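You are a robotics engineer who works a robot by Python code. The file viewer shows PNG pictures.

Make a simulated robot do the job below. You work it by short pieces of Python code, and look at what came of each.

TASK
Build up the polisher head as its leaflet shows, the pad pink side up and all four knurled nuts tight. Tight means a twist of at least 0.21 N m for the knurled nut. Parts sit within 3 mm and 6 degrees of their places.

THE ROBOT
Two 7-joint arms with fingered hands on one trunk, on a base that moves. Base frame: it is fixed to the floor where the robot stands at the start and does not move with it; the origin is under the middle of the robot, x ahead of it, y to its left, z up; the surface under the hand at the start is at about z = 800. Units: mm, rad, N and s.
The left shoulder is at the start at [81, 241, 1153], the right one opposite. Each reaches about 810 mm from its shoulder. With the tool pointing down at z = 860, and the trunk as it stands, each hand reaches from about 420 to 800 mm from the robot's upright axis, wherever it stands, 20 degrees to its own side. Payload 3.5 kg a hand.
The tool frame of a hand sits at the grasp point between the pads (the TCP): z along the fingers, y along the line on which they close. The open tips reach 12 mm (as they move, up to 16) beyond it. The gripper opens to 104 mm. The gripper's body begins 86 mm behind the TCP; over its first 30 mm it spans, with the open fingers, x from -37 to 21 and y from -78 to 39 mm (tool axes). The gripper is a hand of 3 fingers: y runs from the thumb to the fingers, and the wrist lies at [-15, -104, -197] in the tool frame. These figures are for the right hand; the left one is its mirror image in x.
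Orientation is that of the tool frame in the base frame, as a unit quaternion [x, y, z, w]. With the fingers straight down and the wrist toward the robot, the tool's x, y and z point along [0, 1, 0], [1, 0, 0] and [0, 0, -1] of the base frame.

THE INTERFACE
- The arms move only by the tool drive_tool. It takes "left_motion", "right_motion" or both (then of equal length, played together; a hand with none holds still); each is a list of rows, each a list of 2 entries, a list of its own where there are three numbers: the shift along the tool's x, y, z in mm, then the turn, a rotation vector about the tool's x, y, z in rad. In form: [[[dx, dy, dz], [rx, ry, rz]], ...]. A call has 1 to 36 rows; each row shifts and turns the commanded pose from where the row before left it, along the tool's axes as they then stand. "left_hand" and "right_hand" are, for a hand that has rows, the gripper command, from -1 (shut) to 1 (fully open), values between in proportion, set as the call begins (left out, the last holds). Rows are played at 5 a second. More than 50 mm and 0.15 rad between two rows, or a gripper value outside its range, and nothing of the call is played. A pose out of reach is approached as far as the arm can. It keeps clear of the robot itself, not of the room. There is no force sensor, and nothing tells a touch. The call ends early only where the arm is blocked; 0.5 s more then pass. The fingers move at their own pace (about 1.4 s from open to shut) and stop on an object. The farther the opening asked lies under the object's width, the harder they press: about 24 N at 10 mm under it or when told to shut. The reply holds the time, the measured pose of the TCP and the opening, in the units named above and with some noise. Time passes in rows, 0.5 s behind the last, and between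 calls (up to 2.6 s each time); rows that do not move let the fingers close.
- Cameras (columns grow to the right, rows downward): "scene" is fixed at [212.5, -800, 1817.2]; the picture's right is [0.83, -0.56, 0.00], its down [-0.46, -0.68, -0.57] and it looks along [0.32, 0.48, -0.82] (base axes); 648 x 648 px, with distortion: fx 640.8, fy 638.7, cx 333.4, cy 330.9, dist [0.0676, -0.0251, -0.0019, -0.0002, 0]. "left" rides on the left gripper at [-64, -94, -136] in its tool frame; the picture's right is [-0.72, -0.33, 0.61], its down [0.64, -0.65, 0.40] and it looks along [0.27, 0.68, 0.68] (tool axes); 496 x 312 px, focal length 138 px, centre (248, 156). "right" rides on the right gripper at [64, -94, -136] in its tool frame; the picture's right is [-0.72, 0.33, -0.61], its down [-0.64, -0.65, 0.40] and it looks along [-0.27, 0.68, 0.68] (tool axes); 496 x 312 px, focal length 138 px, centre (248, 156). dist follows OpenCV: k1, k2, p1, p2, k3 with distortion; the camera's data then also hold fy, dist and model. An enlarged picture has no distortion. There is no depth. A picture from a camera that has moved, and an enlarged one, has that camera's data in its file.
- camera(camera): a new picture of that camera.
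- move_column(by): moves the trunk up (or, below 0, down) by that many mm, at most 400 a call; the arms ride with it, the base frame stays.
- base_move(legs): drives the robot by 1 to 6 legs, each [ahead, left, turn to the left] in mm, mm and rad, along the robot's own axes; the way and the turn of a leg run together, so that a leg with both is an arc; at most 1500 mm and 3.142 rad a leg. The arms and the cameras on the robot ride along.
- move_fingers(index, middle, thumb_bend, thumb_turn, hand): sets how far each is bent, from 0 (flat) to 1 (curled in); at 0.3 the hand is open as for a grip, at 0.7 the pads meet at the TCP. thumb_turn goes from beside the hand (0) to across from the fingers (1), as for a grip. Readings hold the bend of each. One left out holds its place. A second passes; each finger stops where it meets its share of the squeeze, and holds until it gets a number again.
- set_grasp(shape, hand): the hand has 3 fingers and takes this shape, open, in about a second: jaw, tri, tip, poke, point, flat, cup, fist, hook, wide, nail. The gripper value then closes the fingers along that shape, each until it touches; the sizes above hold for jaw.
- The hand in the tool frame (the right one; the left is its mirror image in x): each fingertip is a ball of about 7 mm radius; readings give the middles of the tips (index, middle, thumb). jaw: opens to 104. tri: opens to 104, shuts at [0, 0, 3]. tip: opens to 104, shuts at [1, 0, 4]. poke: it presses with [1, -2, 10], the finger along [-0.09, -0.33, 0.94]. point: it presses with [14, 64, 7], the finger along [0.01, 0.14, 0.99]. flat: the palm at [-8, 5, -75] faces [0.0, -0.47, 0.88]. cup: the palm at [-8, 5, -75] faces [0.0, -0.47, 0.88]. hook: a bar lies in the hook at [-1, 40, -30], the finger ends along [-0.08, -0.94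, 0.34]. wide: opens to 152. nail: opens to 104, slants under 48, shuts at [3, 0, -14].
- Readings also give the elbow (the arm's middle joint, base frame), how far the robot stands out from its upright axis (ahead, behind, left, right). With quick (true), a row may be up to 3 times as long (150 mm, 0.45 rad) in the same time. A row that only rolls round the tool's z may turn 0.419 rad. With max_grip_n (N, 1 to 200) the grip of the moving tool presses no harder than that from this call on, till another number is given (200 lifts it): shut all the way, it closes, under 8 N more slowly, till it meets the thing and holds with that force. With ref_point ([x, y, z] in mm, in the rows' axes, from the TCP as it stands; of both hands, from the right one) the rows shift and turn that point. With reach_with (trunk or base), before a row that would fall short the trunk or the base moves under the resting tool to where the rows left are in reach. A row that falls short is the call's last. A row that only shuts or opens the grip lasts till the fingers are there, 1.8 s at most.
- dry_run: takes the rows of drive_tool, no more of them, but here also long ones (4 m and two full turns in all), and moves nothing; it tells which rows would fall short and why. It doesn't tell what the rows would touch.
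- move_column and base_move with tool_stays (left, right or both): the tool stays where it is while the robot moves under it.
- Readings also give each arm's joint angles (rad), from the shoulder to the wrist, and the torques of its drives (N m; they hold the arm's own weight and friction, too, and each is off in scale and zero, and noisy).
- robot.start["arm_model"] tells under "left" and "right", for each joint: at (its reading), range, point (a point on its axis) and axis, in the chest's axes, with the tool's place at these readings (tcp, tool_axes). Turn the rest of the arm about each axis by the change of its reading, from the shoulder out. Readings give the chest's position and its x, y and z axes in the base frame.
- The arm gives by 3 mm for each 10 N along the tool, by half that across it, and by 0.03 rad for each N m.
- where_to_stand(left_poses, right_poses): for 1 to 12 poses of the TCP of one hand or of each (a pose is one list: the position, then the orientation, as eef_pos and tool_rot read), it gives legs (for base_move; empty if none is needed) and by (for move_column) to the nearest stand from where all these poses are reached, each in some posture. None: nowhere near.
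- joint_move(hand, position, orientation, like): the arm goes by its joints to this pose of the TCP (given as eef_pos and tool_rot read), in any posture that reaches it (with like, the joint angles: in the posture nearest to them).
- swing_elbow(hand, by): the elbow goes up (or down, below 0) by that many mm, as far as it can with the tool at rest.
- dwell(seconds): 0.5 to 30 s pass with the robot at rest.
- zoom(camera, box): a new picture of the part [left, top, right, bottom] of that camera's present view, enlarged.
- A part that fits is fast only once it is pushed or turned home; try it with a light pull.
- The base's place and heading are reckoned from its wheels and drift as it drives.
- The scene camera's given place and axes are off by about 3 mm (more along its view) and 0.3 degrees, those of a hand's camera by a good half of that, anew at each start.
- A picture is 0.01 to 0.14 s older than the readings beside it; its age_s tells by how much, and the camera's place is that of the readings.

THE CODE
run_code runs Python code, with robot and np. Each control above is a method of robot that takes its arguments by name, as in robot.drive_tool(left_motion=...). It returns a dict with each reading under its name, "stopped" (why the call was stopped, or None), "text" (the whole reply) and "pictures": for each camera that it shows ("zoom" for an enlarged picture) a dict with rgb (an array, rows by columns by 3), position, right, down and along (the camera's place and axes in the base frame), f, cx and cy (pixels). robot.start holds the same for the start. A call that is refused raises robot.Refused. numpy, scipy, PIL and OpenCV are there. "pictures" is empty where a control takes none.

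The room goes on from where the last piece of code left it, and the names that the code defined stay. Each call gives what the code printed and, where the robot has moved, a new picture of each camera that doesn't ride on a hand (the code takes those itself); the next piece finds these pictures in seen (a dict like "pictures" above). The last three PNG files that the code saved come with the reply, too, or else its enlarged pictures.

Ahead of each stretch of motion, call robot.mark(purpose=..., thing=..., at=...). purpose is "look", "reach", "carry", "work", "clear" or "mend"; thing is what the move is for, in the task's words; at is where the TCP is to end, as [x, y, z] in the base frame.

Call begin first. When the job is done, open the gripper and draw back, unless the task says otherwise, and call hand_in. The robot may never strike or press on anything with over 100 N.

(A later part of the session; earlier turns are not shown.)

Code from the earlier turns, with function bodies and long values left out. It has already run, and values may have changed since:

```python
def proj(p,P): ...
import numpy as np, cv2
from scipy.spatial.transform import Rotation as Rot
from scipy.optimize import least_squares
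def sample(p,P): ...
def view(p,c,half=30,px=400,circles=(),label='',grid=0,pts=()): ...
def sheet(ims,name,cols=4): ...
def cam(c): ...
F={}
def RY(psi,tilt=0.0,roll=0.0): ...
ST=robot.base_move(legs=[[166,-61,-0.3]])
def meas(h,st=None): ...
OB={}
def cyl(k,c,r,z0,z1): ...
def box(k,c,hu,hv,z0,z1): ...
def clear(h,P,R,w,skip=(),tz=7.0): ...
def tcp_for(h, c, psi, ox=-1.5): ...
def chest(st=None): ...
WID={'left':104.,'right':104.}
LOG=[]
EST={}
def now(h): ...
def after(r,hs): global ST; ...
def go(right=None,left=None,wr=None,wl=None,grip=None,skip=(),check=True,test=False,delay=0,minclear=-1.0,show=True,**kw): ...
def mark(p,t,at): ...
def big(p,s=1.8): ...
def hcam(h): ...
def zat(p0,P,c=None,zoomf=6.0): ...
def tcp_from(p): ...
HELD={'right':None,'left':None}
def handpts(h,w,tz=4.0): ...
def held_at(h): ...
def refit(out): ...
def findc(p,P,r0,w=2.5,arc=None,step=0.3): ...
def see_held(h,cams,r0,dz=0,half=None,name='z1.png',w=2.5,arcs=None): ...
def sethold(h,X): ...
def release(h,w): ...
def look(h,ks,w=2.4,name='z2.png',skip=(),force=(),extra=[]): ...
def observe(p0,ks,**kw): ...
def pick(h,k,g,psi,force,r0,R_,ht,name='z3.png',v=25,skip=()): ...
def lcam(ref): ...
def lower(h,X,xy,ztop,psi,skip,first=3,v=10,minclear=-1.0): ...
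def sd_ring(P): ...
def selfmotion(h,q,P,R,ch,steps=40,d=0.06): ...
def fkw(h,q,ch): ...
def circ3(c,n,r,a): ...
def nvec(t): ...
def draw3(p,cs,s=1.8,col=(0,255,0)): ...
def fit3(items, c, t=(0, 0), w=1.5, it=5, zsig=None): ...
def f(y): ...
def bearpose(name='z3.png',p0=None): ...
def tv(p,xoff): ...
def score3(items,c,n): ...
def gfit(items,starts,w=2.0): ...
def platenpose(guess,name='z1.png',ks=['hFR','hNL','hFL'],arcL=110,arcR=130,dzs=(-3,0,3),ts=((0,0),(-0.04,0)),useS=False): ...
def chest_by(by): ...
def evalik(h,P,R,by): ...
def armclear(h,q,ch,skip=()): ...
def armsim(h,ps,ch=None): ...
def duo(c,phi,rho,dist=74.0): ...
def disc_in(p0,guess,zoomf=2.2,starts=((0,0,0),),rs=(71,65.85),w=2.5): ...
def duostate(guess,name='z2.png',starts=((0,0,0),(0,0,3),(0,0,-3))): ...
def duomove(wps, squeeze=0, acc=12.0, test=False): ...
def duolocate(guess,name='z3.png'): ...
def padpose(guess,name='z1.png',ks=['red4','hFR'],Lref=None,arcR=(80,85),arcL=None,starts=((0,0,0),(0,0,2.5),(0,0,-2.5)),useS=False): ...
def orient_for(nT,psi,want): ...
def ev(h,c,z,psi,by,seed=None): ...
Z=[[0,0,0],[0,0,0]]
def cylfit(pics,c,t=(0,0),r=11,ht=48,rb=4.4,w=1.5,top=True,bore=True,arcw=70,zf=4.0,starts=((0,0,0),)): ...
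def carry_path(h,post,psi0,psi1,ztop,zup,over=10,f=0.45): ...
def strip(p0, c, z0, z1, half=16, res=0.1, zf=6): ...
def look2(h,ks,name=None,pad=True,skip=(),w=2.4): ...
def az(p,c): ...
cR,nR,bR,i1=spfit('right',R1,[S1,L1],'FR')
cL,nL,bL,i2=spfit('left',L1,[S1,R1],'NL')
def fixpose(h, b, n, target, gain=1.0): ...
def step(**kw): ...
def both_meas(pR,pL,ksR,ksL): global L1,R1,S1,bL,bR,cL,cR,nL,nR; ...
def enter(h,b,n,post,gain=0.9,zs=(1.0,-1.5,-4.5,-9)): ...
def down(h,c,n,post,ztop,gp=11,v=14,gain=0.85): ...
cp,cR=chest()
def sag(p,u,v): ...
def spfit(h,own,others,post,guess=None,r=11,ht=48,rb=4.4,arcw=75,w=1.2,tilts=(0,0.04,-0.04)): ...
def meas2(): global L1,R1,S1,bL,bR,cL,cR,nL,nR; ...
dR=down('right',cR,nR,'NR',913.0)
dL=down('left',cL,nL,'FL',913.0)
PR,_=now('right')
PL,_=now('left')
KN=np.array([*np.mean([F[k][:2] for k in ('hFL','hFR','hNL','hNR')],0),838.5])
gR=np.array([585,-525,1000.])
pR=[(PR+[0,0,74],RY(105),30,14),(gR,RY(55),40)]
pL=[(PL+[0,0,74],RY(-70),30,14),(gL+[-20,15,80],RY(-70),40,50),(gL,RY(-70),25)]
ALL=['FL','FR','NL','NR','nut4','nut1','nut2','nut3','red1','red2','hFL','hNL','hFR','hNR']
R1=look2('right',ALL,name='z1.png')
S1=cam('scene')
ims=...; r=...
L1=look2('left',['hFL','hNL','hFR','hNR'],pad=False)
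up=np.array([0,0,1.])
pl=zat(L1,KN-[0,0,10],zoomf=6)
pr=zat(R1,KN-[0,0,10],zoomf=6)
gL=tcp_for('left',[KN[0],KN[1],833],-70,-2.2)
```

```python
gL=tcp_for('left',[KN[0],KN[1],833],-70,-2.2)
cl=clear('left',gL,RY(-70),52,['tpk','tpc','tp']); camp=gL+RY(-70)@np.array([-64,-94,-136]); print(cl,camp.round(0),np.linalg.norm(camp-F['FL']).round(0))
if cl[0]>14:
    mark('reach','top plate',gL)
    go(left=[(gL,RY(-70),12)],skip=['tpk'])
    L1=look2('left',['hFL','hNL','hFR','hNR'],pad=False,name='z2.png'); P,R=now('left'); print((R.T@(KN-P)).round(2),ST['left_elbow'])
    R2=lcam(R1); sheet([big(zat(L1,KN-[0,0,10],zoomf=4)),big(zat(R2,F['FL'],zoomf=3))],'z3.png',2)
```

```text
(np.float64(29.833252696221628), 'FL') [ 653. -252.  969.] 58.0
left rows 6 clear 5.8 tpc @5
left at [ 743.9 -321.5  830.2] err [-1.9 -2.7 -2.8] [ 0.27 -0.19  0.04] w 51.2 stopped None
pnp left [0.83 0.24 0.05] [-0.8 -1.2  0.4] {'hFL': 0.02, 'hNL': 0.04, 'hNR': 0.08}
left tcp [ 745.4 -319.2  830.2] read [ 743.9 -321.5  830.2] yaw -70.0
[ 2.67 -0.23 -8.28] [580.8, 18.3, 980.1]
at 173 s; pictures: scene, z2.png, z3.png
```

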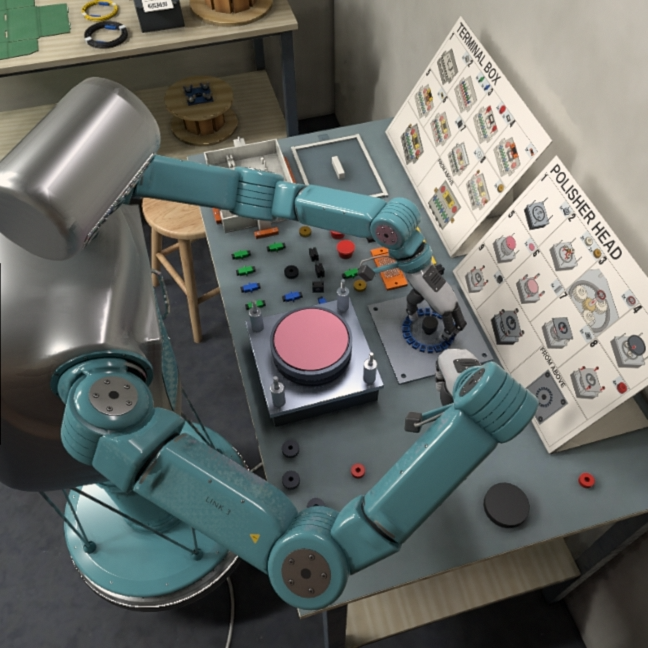

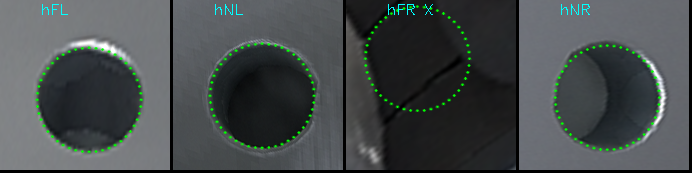

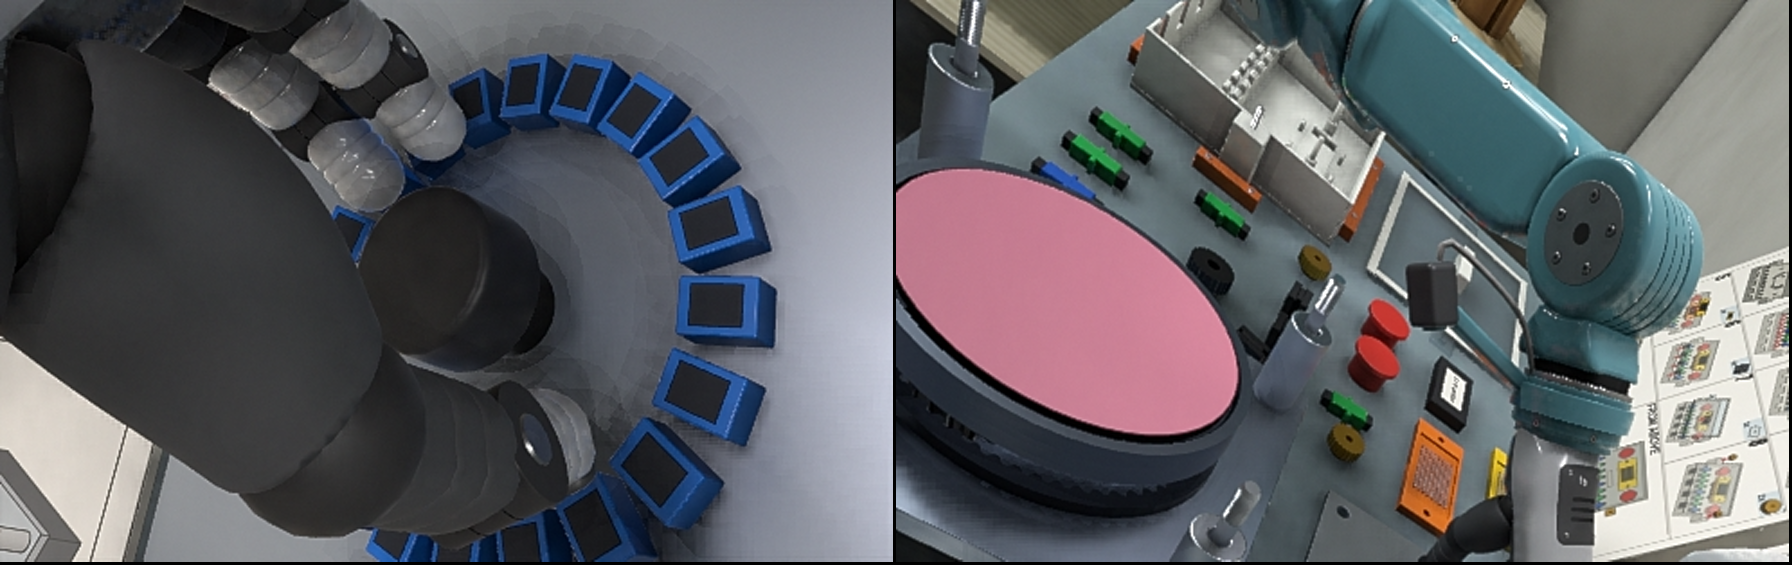

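```python
HK=['hFL','hFR','hNL','hNR']; PC0=np.mean([F[k] for k in HK],0); HO={k:F[k]-PC0 for k in HK}
def platefit(pics,c,Q=np.eye(3),w=2.5,name='z3.png',use=None,it=2,r0=4.9):
    for it_ in range(it):
        rays=[]; ims=[]
        for p0 in pics:
            for k in HK:
                if use and k not in use[p0['cam']]: continue
                X=c+Q@HO[k]
                try:
                    p=zat(p0,X); cc,r,e=findc(p,X,r0,w if it_==0 else 1.0)
                except Exception as ex: continue
                ok=e<0.13 and abs(r-r0)<0.3
                ims.append(view(p,X,8,170,circles=[(cc,r0)],label='%s %s%s'%(p0['cam'][0],k,'' if ok else ' X')))
                if ok: d=cc-p['position']; rays.append((k,p['position'],d/np.linalg.norm(d),p0['cam']))
        def f(x):
            Qx=Rot.from_rotvec(x[3:]).as_matrix()@Q
            return np.concatenate([np.cross(c+x[:3]+Qx@HO[k]-o,d) for k,o,d,_ in rays]+[x[:3]*0.01,x[3:]*1.0])
        s=least_squares(f,np.zeros(6),loss='cauchy',f_scale=0.3,x_scale=[1,1,1,.01,.01,.01]); res=np.linalg.norm(s.fun[:-6].reshape(-1,3),axis=1)
        c=c+s.x[:3]; Q=Rot.from_rotvec(s.x[3:]).as_matrix()@Q
    print('plate',c.round(2),'rot deg',np.degrees(Rot.from_matrix(Q).as_rotvec()).round(2),{a[3][0]+a[0]:round(float(e),2) for a,e in zip(rays,res)})
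    if name: sheet(ims,name,11)
    return c,Q
mark('reach','top plate',gL)
r=robot.drive_tool(left_motion=[Z],left_hand=-1,max_grip_n=200); after(r,0); print(ST['left_fingertips'],ST['left_gripper_width'])
mark('carry','top plate',[517.6,-267.5,940])
r=robot.drive_tool(left_motion=[Z,Z,[[0,0,-2],[0,0,0]],[[0,0,-4],[0,0,0]],[[0,0,-6],[0,0,0]],[[0,0,-8],[0,0,0]]]); after(r,0); EST.pop('left',None)
print(meas('left')[0],ST['left_fingertips'],ST['left_gripper_width'])
L1=hcam('left'); R2=lcam(R1); S1=cam('scene')
sheet([big(L1),big(zat(R2,KN,zoomf=4)),big(zat(S1,KN,zoomf=4),0.87)],'z1.png',2)
pc,pQ=platefit([L1,R2,S1],PC0+[0,0,meas('left')[0][2]-830.2-0.5],w=4)
```

```text
[[-6.2, 15.6, 3.7], [11.6, 18.0, 4.1], [0.0, -19.9, 2.7]] 23.0
[ 742.7 -318.7  847.7] [[-4.5, 2.7, 4.3], [10.8, 3.5, 3.1], [1.3, -4.4, 2.7]] 0.0
plate [ 752.74 -316.39  813.5 ] rot deg [ 2.59 -0.09  0.42] {'lhFL': 0.05, 'lhNL': 0.12, 'rhFR': 0.57, 'rhNR': 0.13, 'shFR': 0.26, 'shNR': 0.54}
at 178 s; pictures: scene, z1.png, z3.png
```

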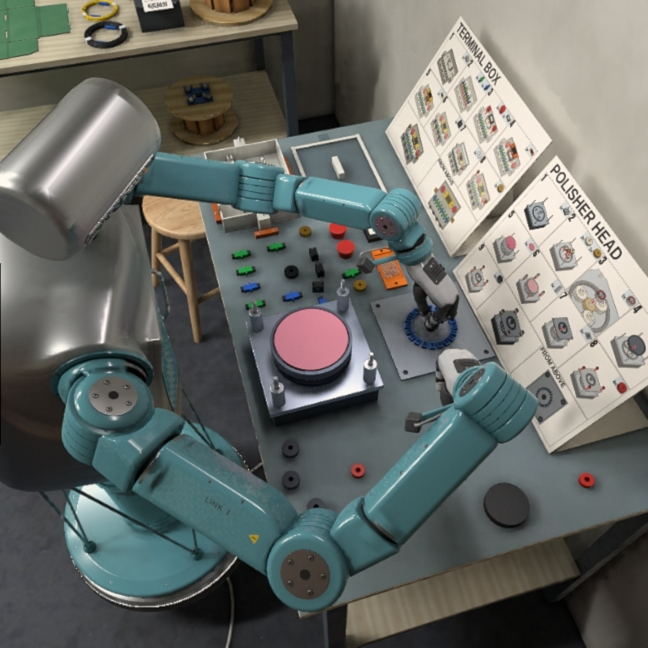

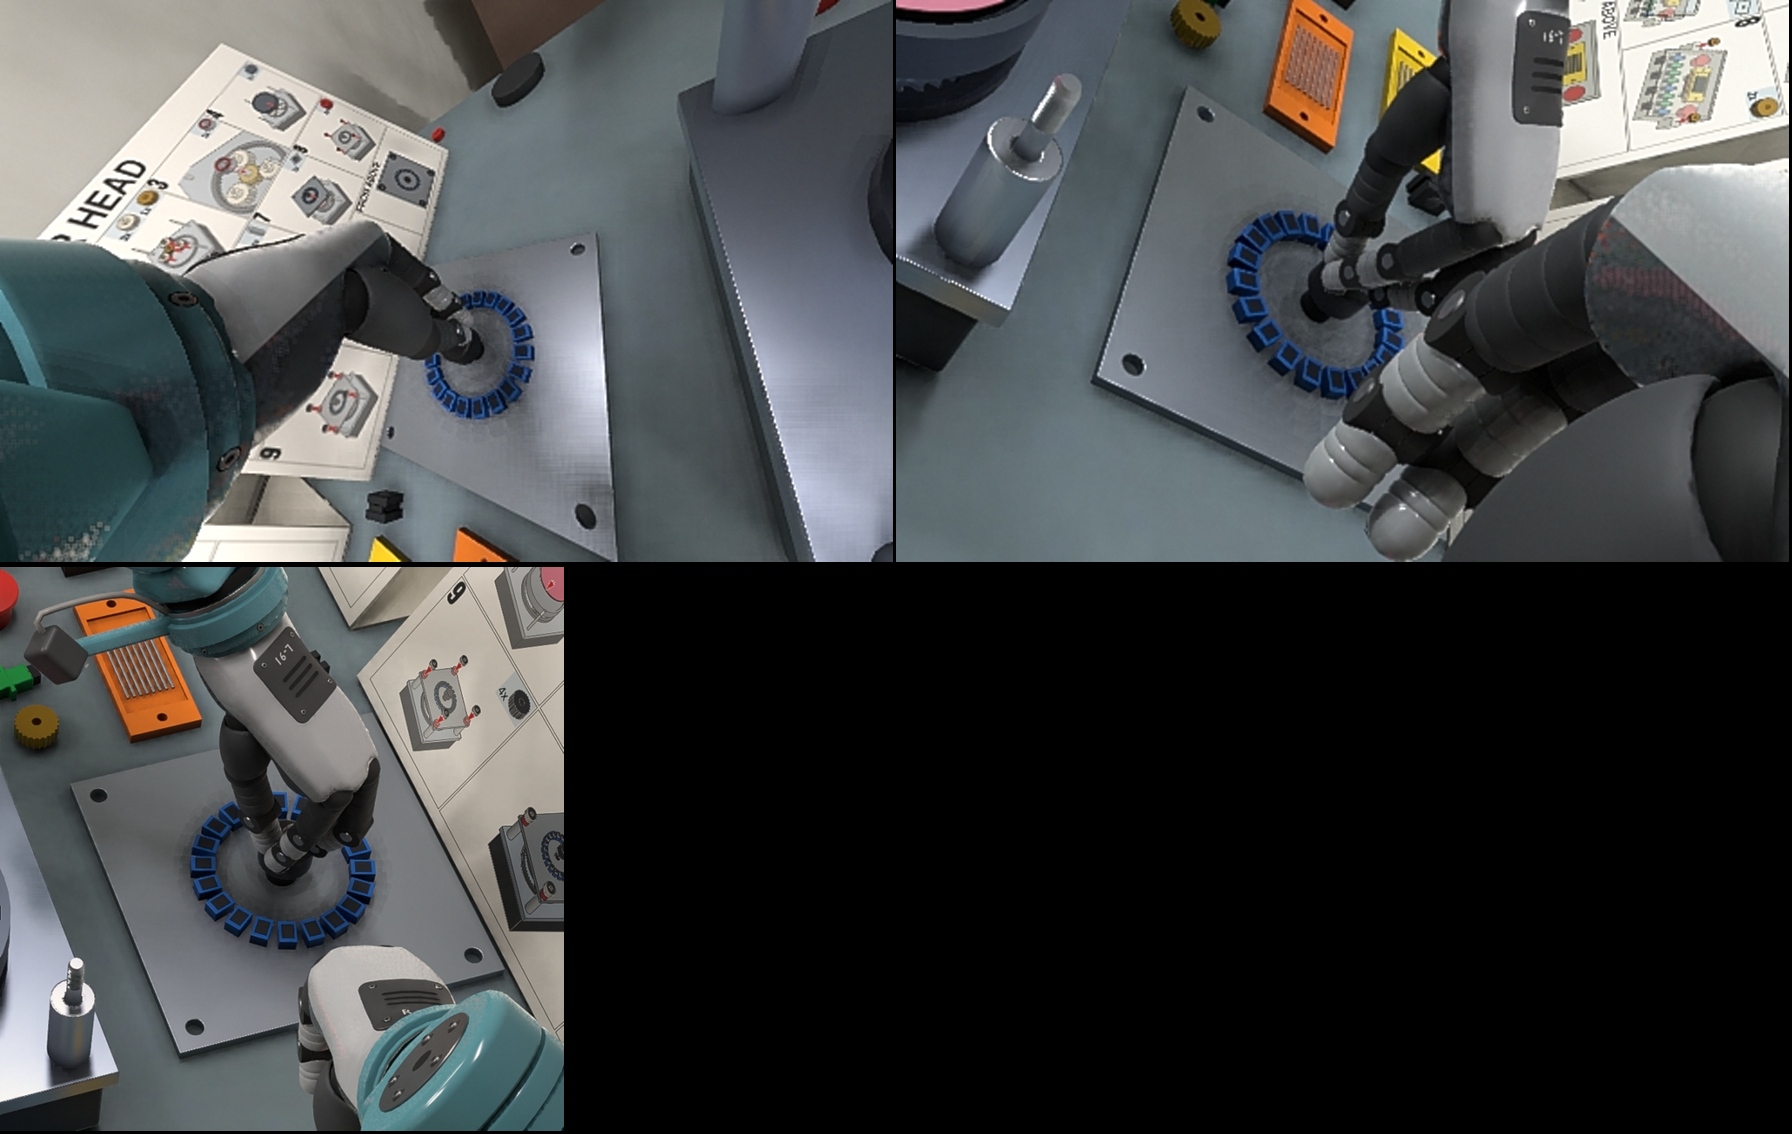

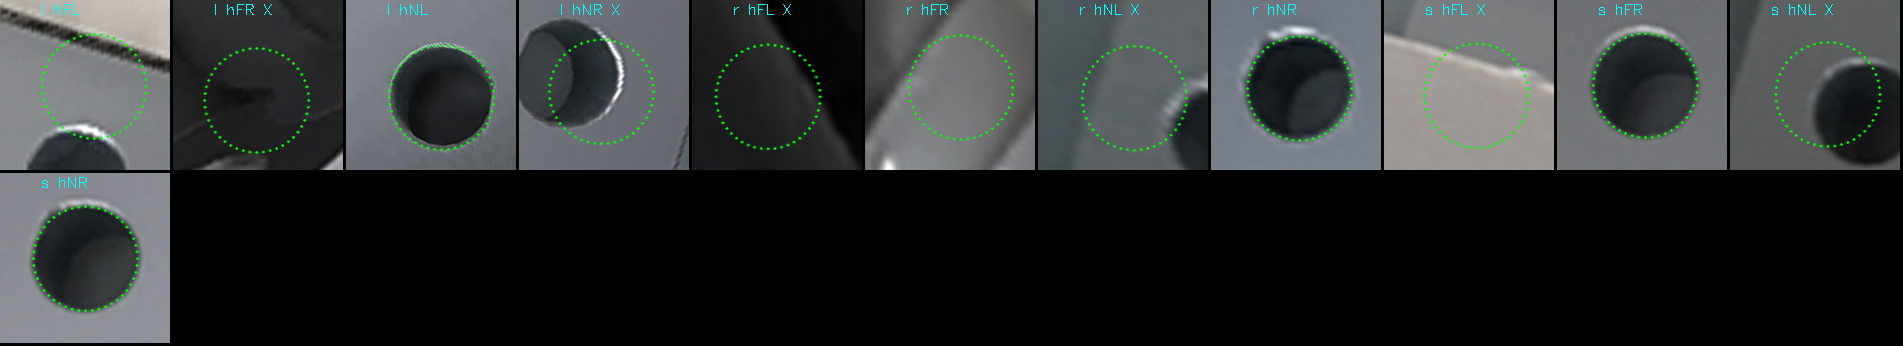

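```python
pc,pQ=platefit([R2,S1],PC0+[7,2,0],w=5,use={'right':['hNR','hNL'],'scene':['hFR','hNL','hNR']})
print((pc-PC0).round(2))
L1b=hcam('left')
sheet([big(zat(S1,pc+pQ@HO['hFR']+[10,0,0],zoomf=6),1.2),big(zat(L1b,pc+pQ@HO['hFL'],zoomf=3),1.6),big(zat(L1b,KN,zoomf=5),1.6),big(zat(R2,KN,zoomf=6),1.6)],'z1.png',2)
for s in LOG[-4:]: print(s['clock'],s['left_joint torques'],s['left_bend'],s['left_fingertips'])
```

```text
plate [ 755.08 -314.95  806.97] rot deg [-0.08  0.05 -0.07] {'rhNL': 0.12, 'rhNR': 0.03, 'shFR': 0.06, 'shNL': 0.18, 'shNR': 0.04}
[7.27 3.15 1.1 ]
171.6 [14.74, -0.98, 3.3, 2.66, -0.04, 0.47, 0.11] [0.5, 0.5, 0.51, 1.0] [[-6.1, 33.7, 4.3], [10.9, 33.1, 4.7], [0.0, -34.3, 2.9]]
173.3 [14.25, -1.65, 3.29, 2.71, -0.08, 0.56, 0.04] [0.5, 0.5, 0.51, 1.0] [[-6.1, 33.7, 4.3], [10.9, 33.1, 4.7], [0.0, -34.3, 2.9]]
175.1 [14.68, -1.41, 4.0, 2.87, -0.2, 0.4, 0.1] [0.63, 0.62, 0.6, 1.0] [[-6.2, 15.6, 3.7], [11.6, 18.0, 4.1], [0.0, -19.9, 2.7]]
177.6 [14.38, -2.09, 3.48, 2.35, 0.06, 0.4, 0.05] [0.7, 0.71, 0.7, 1.0] [[-4.5, 2.7, 4.3], [10.8, 3.5, 3.1], [1.3, -4.4, 2.7]]
at 178 s; pictures: z3.png, z1.png
```

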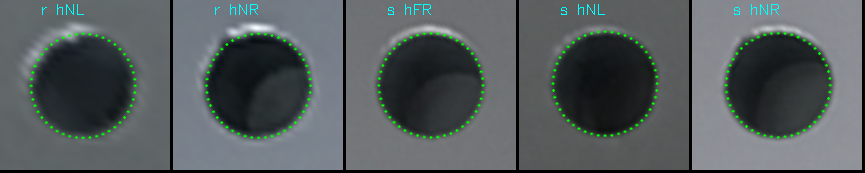

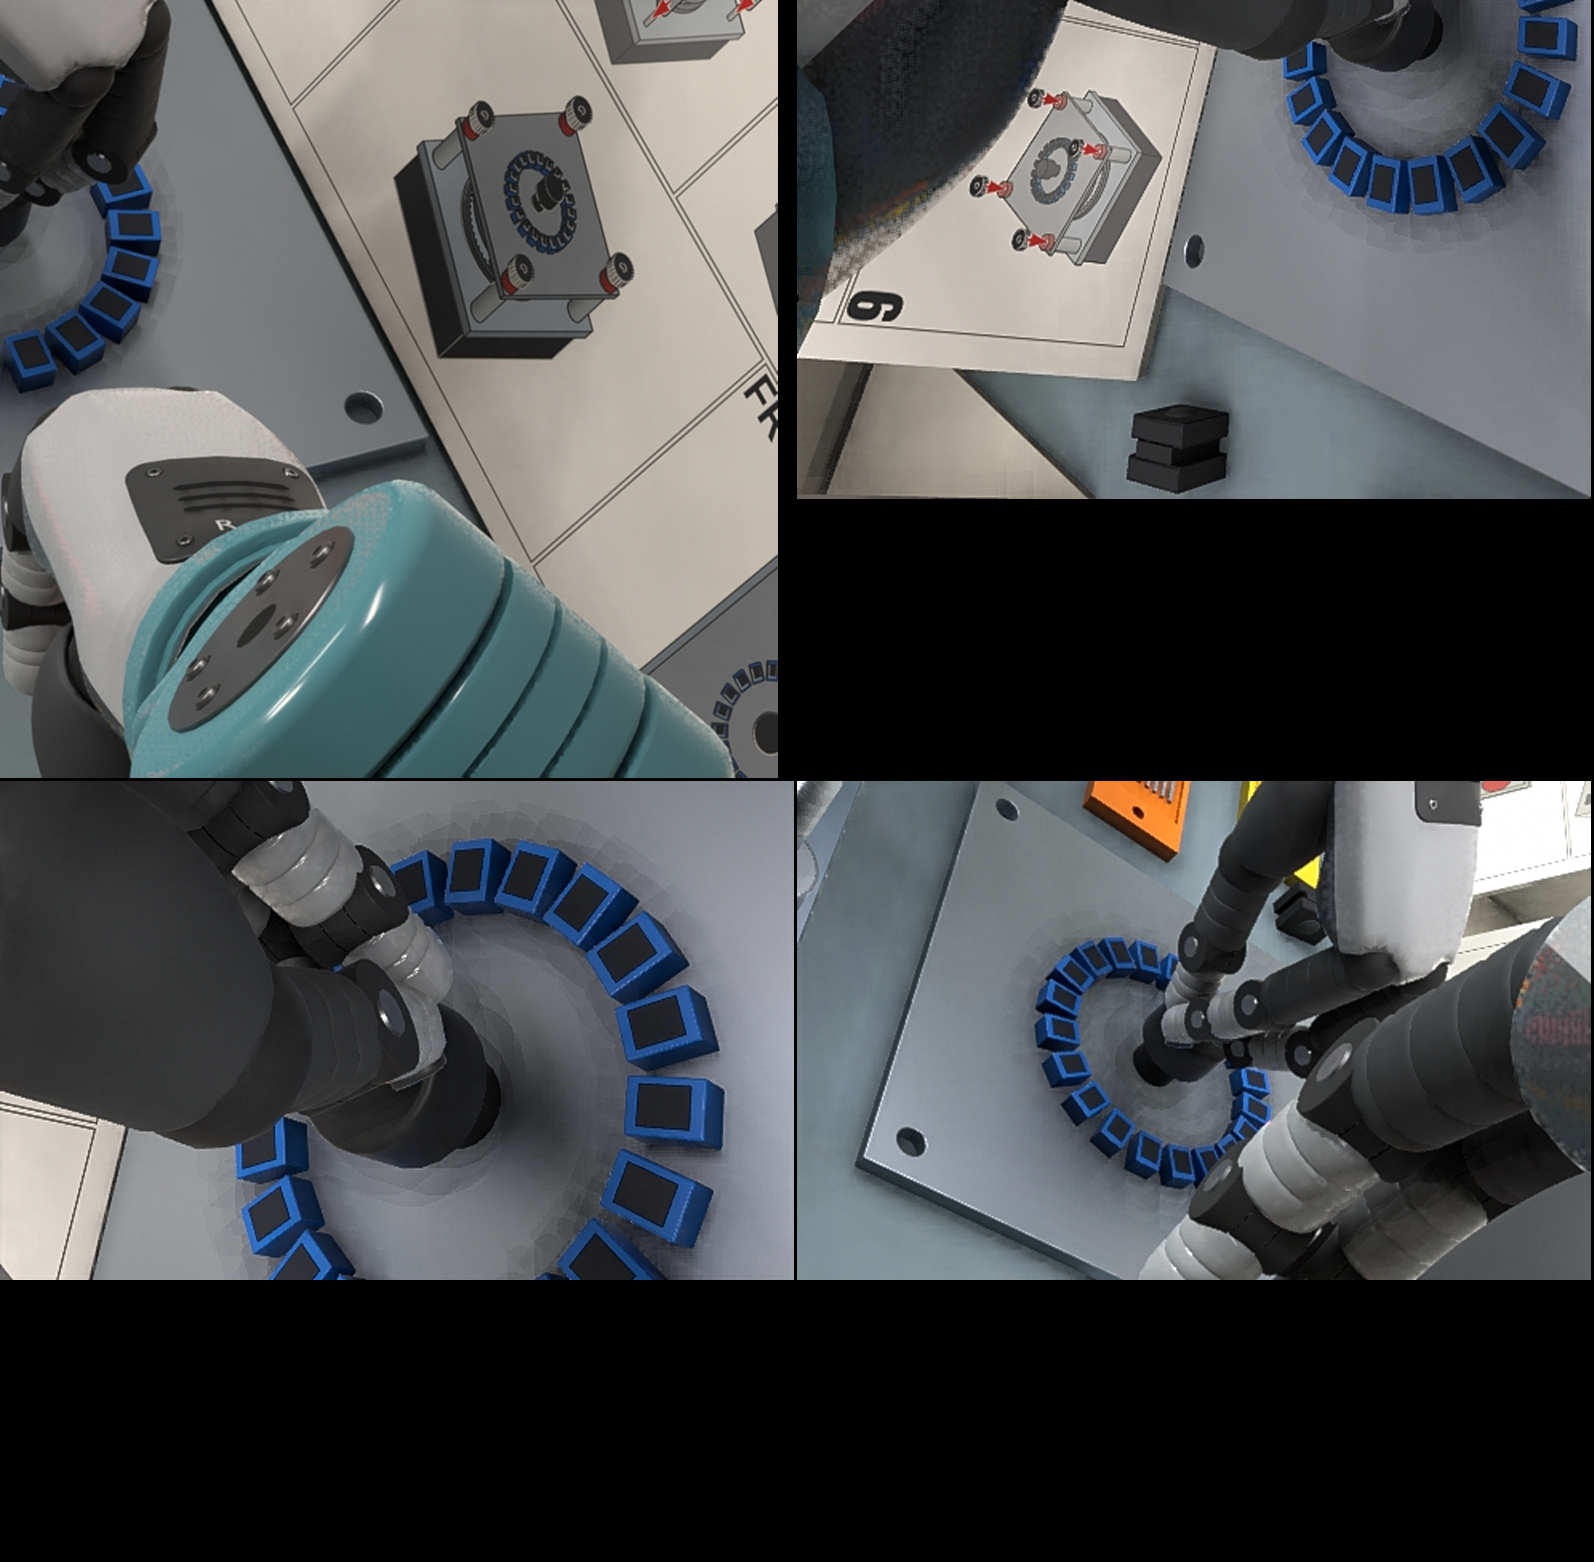

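```python
pc2,pQ2=platefit([S1],np.array([755.5,-314.5,805.9]),w=2,use={'scene':['hFR','hNL','hNR']},name=None)
# plate on the table: intersect the scene rays with its known top
pts={}
for k in ('hFR','hNL','hNR'):
    X=np.array([755.3,-314.6,805.88])+HO[k]; p=zat(S1,X); cc,r,e=findc(p,X,4.9,2); pts[k]=cc-HO[k]; print(k,pts[k].round(2),'%.2f %.2f'%(r,e))
PC1=np.mean(list(pts.values()),0); KN=np.array([PC1[0],PC1[1],838.5])
L1=hcam('left'); P,R=tcp_from(L1); print('knob in tool',(R.T@(KN-P)).round(1))
def side(p0,P,R,xoff,y=(-70,70),z=(-90,45),res=0.2,zf=6):
    p=zat(p0,P+R@np.array([xoff,0,-15]),zoomf=zf); ys=np.arange(*y,res); zs=np.arange(*z,res)
    Q=P+xoff*R[:,0]+ys[None,:,None]*R[:,1]+zs[:,None,None]*R[:,2]
    I=np.clip(sample(p,Q.reshape(-1,3)).reshape(len(zs),len(ys),3)*1.5,0,255).astype(np.uint8).copy()
    for yy in range(y[0],y[1],10):
        for zz in range(z[0],z[1],10): cv2.circle(I,(int((yy-y[0])/res),int((zz-z[0])/res)),2 if yy*zz==0 else 1,(0,255,0),-1)
    return I
R2=lcam(R1)
sheet([side(R2,P,R,-6),side(R2,P,R,10),side(S1,P,R,0)],'z3.png',3)
print(handpts('left',28).round(0)[:60].tolist())
```

```text
plate [ 755.7  -314.47  805.89] rot deg [-0.03 -0.04 -0.07] {'shFR': 0.0, 'shNL': 0.0, 'shNR': 0.0}
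hFR [ 755.66 -314.49  805.88] 4.91 0.04
hNL [ 755.77 -314.45  805.88] 4.88 0.04
hNR [ 755.67 -314.23  805.88] 4.95 0.07
knob in tool [12.3  0.6 11.5]
Traceback (most recent call last):
  File "code127", line 17, in <module>
    print(handpts('left',28).round(0)[:60].tolist())
          ^^^^^^^^^^^^^^^^^^^^^^^^
AttributeError: 'tuple' object has no attribute 'round'. Did you mean: 'count'?
at 178 s; pictures: none, as the robot has not moved
```

```python
sheet([side(R2,P,R,-6),side(R2,P,R,10),side(S1,P,R,0)],'z3.png',3)
hp=handpts('left',28); print(np.c_[hp[0],hp[1]].round(0)[::3].tolist())
pk=zat(R2,KN-[0,0,18],zoomf=6); pl=zat(L1,KN-[0,0,18],zoomf=6)
cs=[(KN-[0,0,20],up,14),(KN-[0,0,32.6],up,8)]
a=draw3(pk,cs,s=4); b=draw3(pl,cs,s=2)
sheet([a[300:950,600:1400],b],'z1.png',2)
```

```text
[[-0.0, -25.0, -85.0, 17.0], [-0.0, -26.0, -59.0, 15.0], [-0.0, -27.0, -42.0, 11.0], [-0.0, -25.0, -24.0, 10.0], [-0.0, -24.0, -12.0, 8.0], [-0.0, -22.0, -3.0, 8.0], [-14.0, 36.0, -80.0, 9.0], [-12.0, 40.0, -54.0, 9.0], [-10.0, 43.0, -36.0, 8.0], [-8.0, 34.0, -22.0, 8.0], [-6.0, 29.0, -12.0, 8.0], [-6.0, 24.0, -2.0, 7.0], [14.0, 36.0, -80.0, 9.0], [13.0, 40.0, -54.0, 9.0], [12.0, 43.0, -36.0, 8.0], [12.0, 34.0, -22.0, 8.0], [11.0, 29.0, -12.0, 8.0], [11.0, 24.0, -2.0, 7.0], [2.0, 22.0, -92.0, 24.0], [4.0, -21.0, -115.0, 28.0], [10.0, -62.0, -145.0, 38.0], [13.0, -87.0, -176.0, 48.0], [-64.0, -94.0, -136.0, 24.0], [-65.0, -96.0, -140.0, 24.0]]
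at 178 s; pictures: z1.png
```

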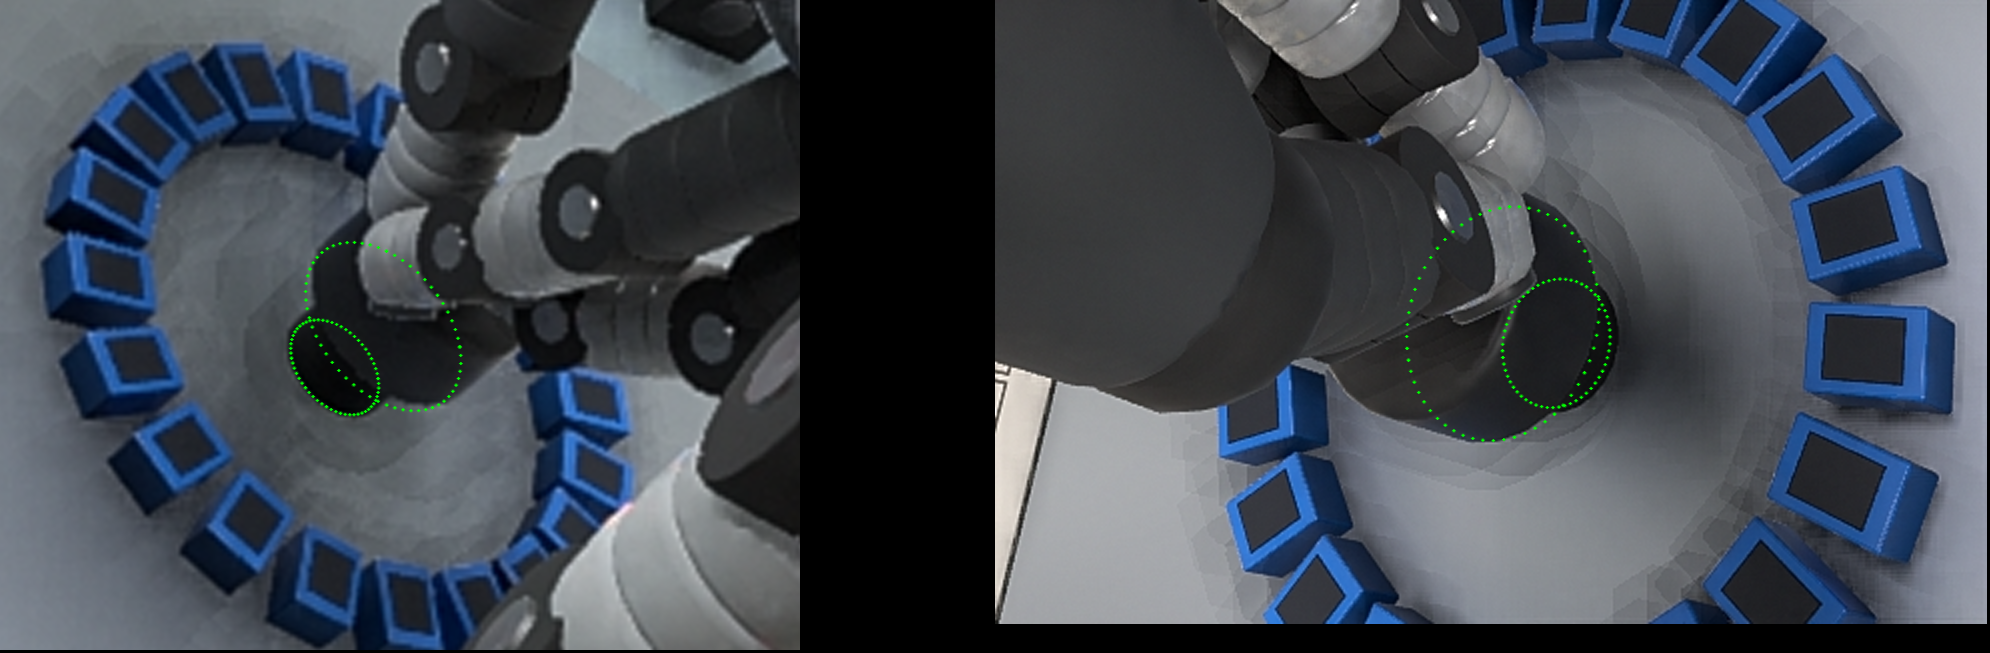

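```python
tw=P+np.array(ST['left_fingertips'])@R.T
def dots(p,Xs,s,cols=((0,255,0),(255,255,0),(0,255,255)),gain=1.6):
    I=cv2.resize(np.clip(p['rgb']*gain,0,255).astype(np.uint8),None,fx=s,fy=s,interpolation=cv2.INTER_CUBIC)
    for X,c in zip(Xs,cols):
        u=proj(p,X)[0]*s; rad=7*p['f']/np.linalg.norm(X-p['position'])*s; cv2.circle(I,(int(u[0]),int(u[1])),int(rad),c,1)
    for X in circ3(KN,up,14,np.linspace(0,6.28,40)):
        u=proj(p,X)[0]*s; cv2.circle(I,(int(u[0]),int(u[1])),1,(255,0,0),-1)
    return I
a=dots(zat(R2,P+[0,0,10],zoomf=6),tw,3); b=dots(zat(S1,P+[0,0,10],zoomf=6),tw,2); c=dots(zat(L1,P,zoomf=5),tw,1.6)
sheet([a[150:800,450:1150],b[330:980,330:980],c],'y1.png',3)
sheet([side(R2,P,R,-6),side(R2,P,R,10),side(S1,P,R,0)],'y2.png',3)
```

```text
at 178 s; pictures: none, as the robot has not moved
```

```python
sheet([a[150:800,450:1150],b[330:980,330:980],c],'y1.png',2)
sheet([side(R2,P,R,-6),side(R2,P,R,10)],'y2.png',2)
```

```text
at 178 s; pictures: y1.png, y2.png
```

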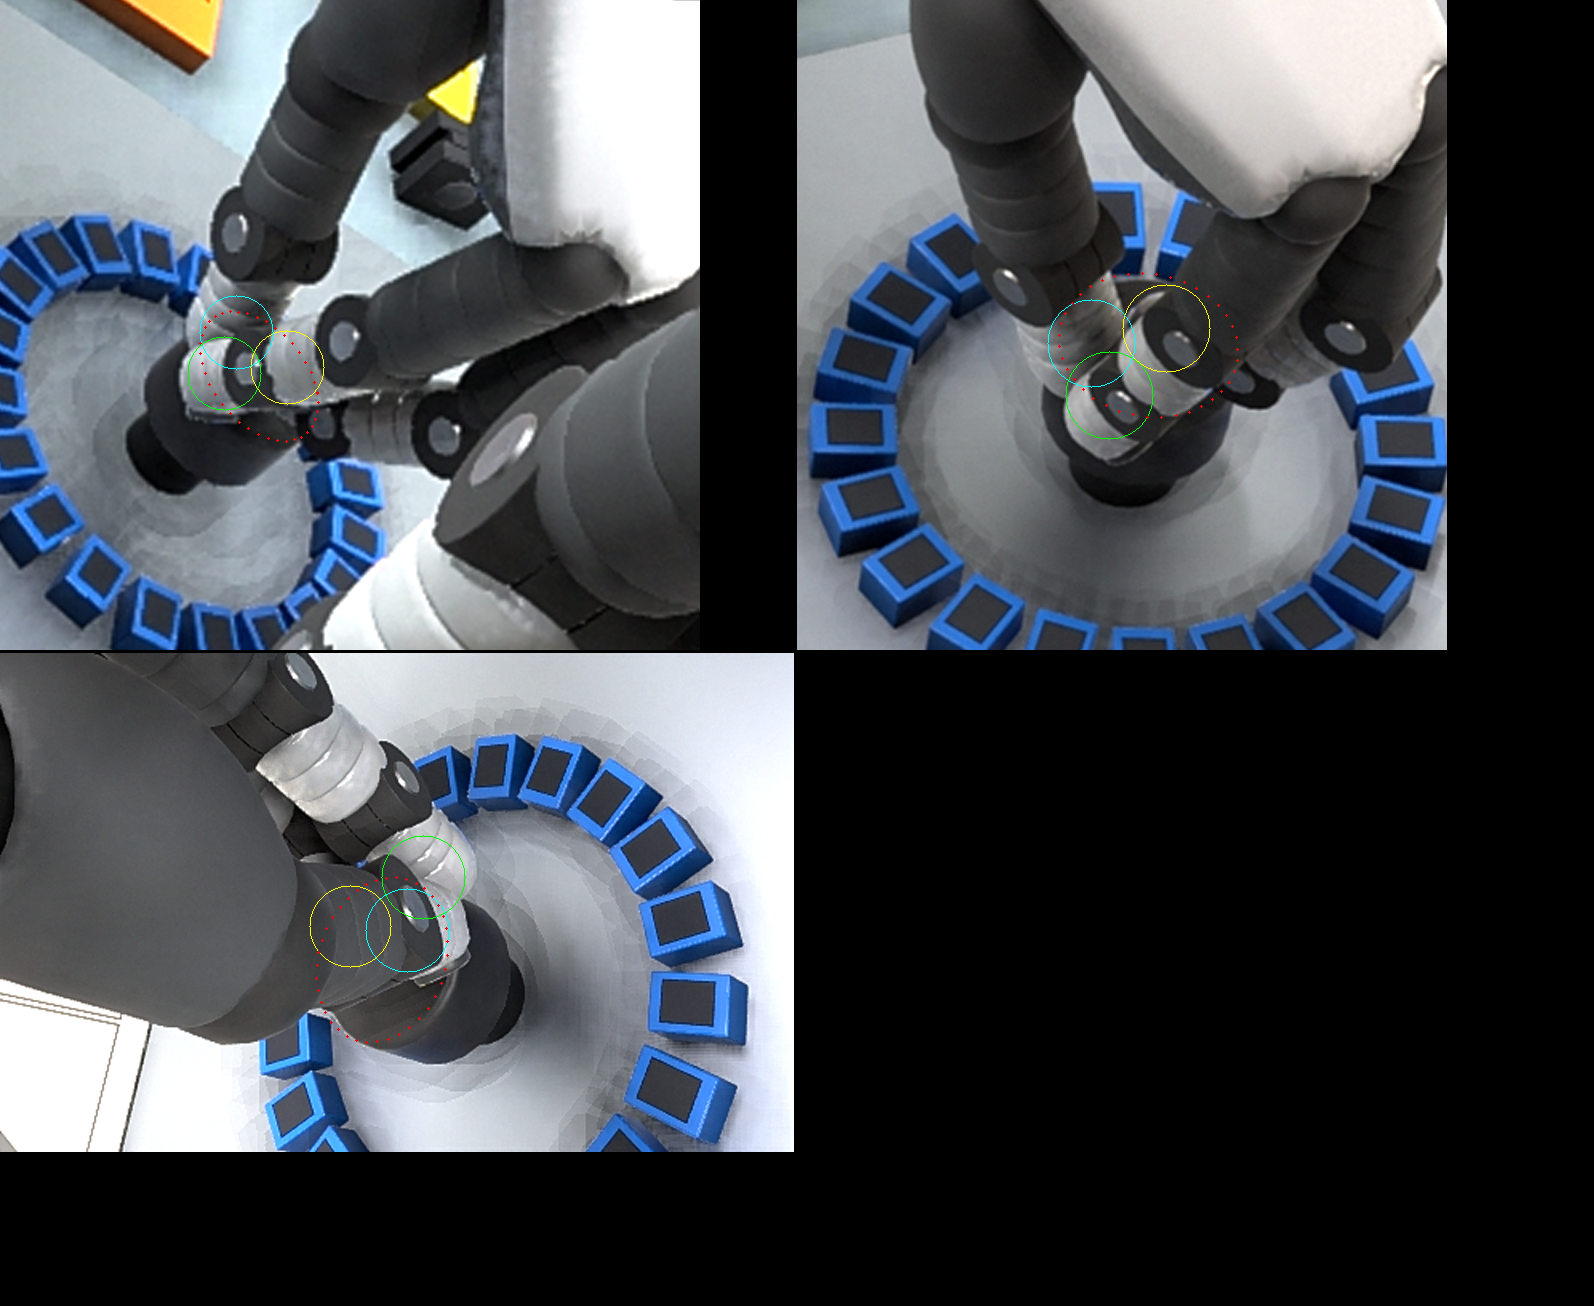

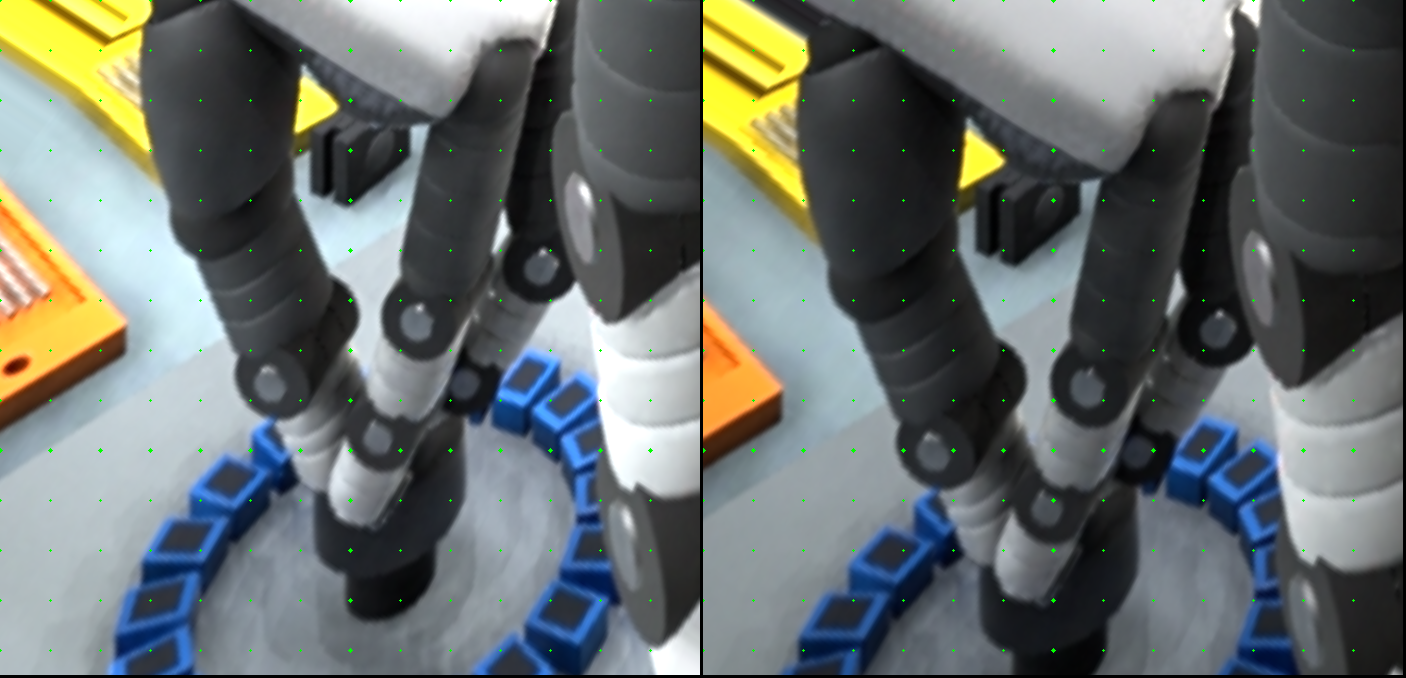

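```python
ims=[]
for p0,zf in ((L1,4),(R2,6),(S1,6)):
    p=zat(p0,KN-[0,0,22],zoomf=zf); c=np.array([KN[0],KN[1],816.0])
    ims.append(view(p,c,58,640,circles=[(c,36),(c,40),(c,50)]))
sheet(ims,'y1.png',3)
ims=[]
for p0 in (R2,L1):
    I,s,z,t,p=strip(p0,KN,780,850,half=22,zf=6); I=np.clip(I*2.5,0,255).astype(np.uint8).copy()
    for zz,rr,col in ((818.5,14,(0,255,0)),(820.5,14,(255,255,0)),(805.9,8,(0,255,255))):
        C=circ3(np.array([KN[0],KN[1],zz]),up,rr,np.radians(az(p,KN)+np.arange(-90,91,10))); D=C-p['position']; nn=np.array([t[1],-t[0],0]); X=p['position']+D*(((KN-p['position'])@nn)/(D@nn))[:,None]
        for x in X: cv2.circle(I,(int(round(((x-KN)@t+22)/0.1)),int(round((z[0]-x[2])/0.1))),1,col,-1)
    ims.append(I)
sheet(ims,'y2.png',2)
```

```text
at 178 s; pictures: y1.png, y2.png
```

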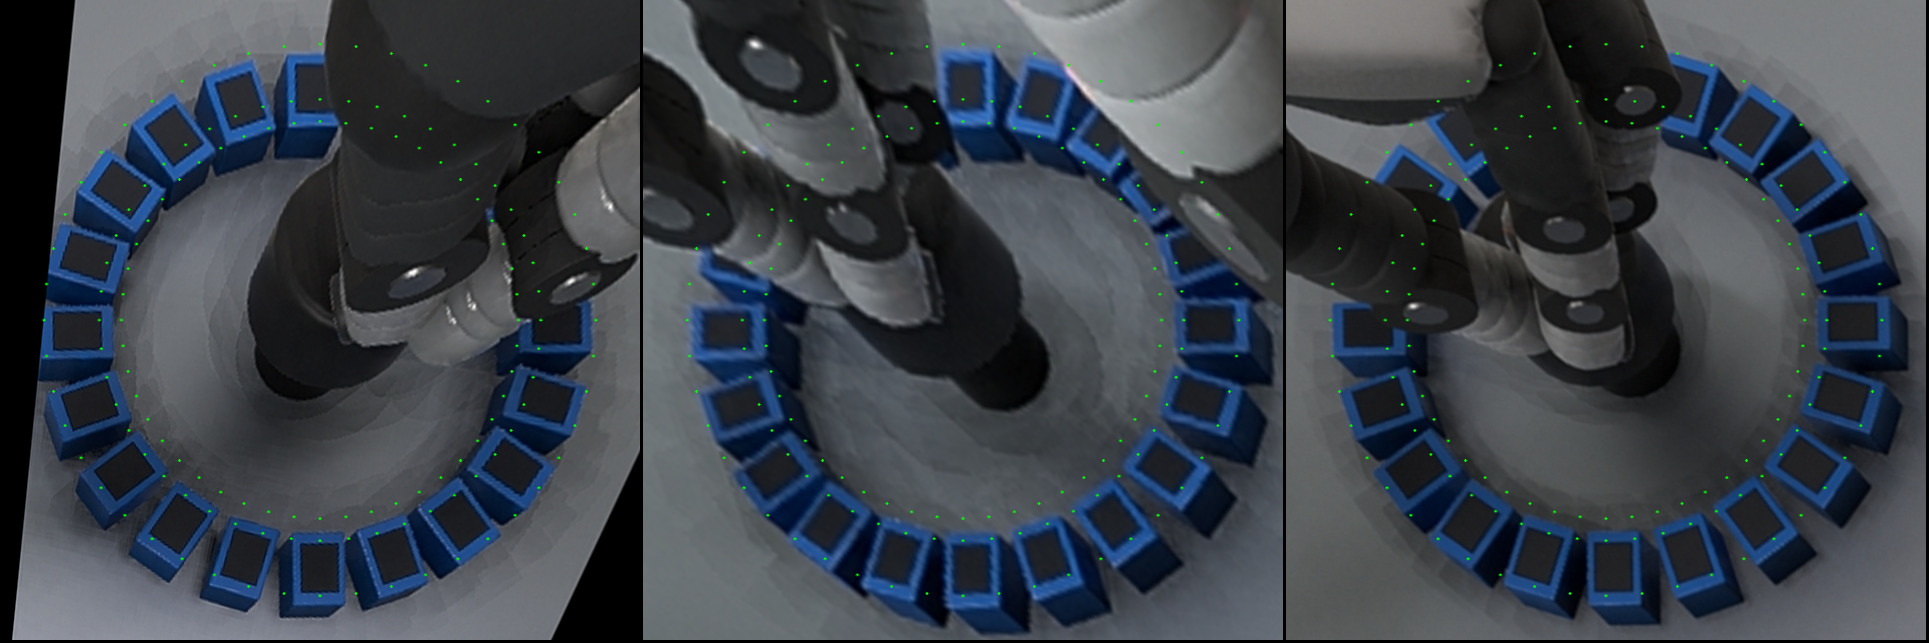

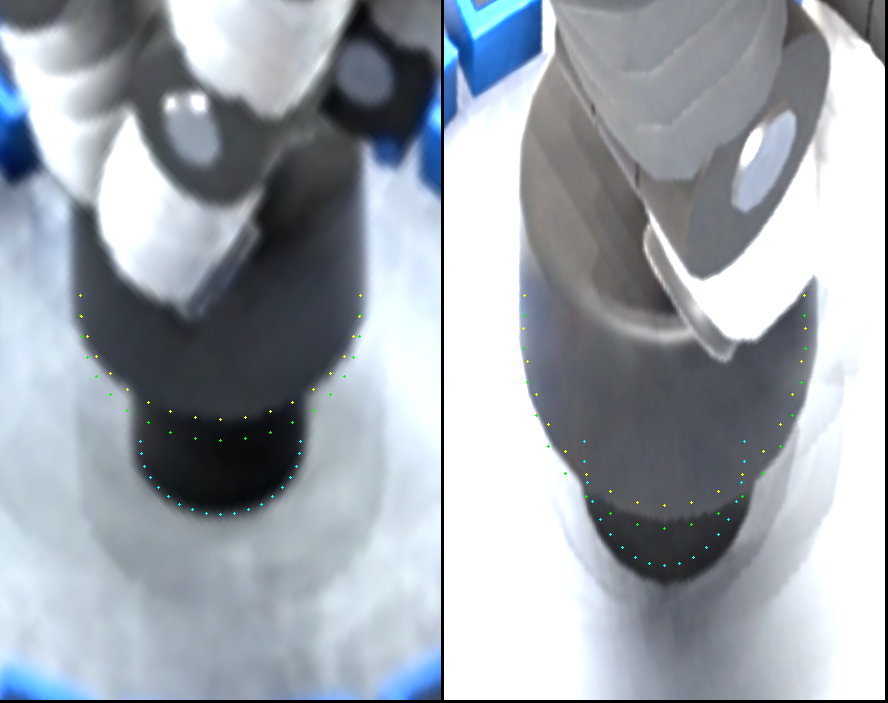

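```python
for k in HK: F[k]=PC1+HO[k]
box('tp',PC1,92,92,799,805.9); cyl('tpk',KN,14.7,806,838.5); OB.pop('tpc',None)
EST['left']=tcp_from(L1); P,R=now('left')
g=tcp_for('left',[KN[0],KN[1],828],-70,-0.5)
mark('mend','top plate',g-[0,0,8])
d=R.T@(g-P); print(d.round(1))
rows=[Z,[[d[0]*.5,d[1]*.5,0],[0,0,0]],[[d[0]*.5,d[1]*.5,2],[0,0,0]],[[0,0,(d[2]-2)*.55],[0,0,0]],[[0,0,(d[2]-2)*.45],[0,0,0]]]
r=robot.drive_tool(left_motion=rows,left_hand=-1+2*41/104); after(r,0); EST.pop('left',None); WID['left']=41
L1=look2('left',['hFL','hNL','hNR'],pad=False,name='z2.png'); P,R=now('left'); print('knob in tool',(R.T@(KN-P)).round(2),ST['left_fingertips'])
R2=lcam(R1); S1=cam('scene'); tw=P+np.array(ST['left_fingertips'])@R.T
a=dots(zat(R2,P+[0,0,10],zoomf=6),tw,3); b=dots(zat(S1,P+[0,0,10],zoomf=6),tw,2); c=dots(zat(L1,P,zoomf=5),tw,1.6)
sheet([a[150:800,450:1150],b[330:980,330:980],c,side(R2,P,R,-6)],'y1.png',2)
```

```text
[11.7  0.6 22. ]
pnp left [0.15 1.09 0.23] [-1.8 -0.3  0.3] {'hFL': 0.03, 'hNL': 0.07, 'hNR': 0.02}
left tcp [ 756.3 -317.7  828.7] read [ 756.  -318.3  828.1] yaw -69.9
knob in tool [ 0.67 -3.35 -9.81] [[-5.8, 27.5, 4.3], [10.8, 28.5, 3.6], [-0.4, -28.3, 3.4]]
at 180 s; pictures: scene, z2.png, y1.png
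```

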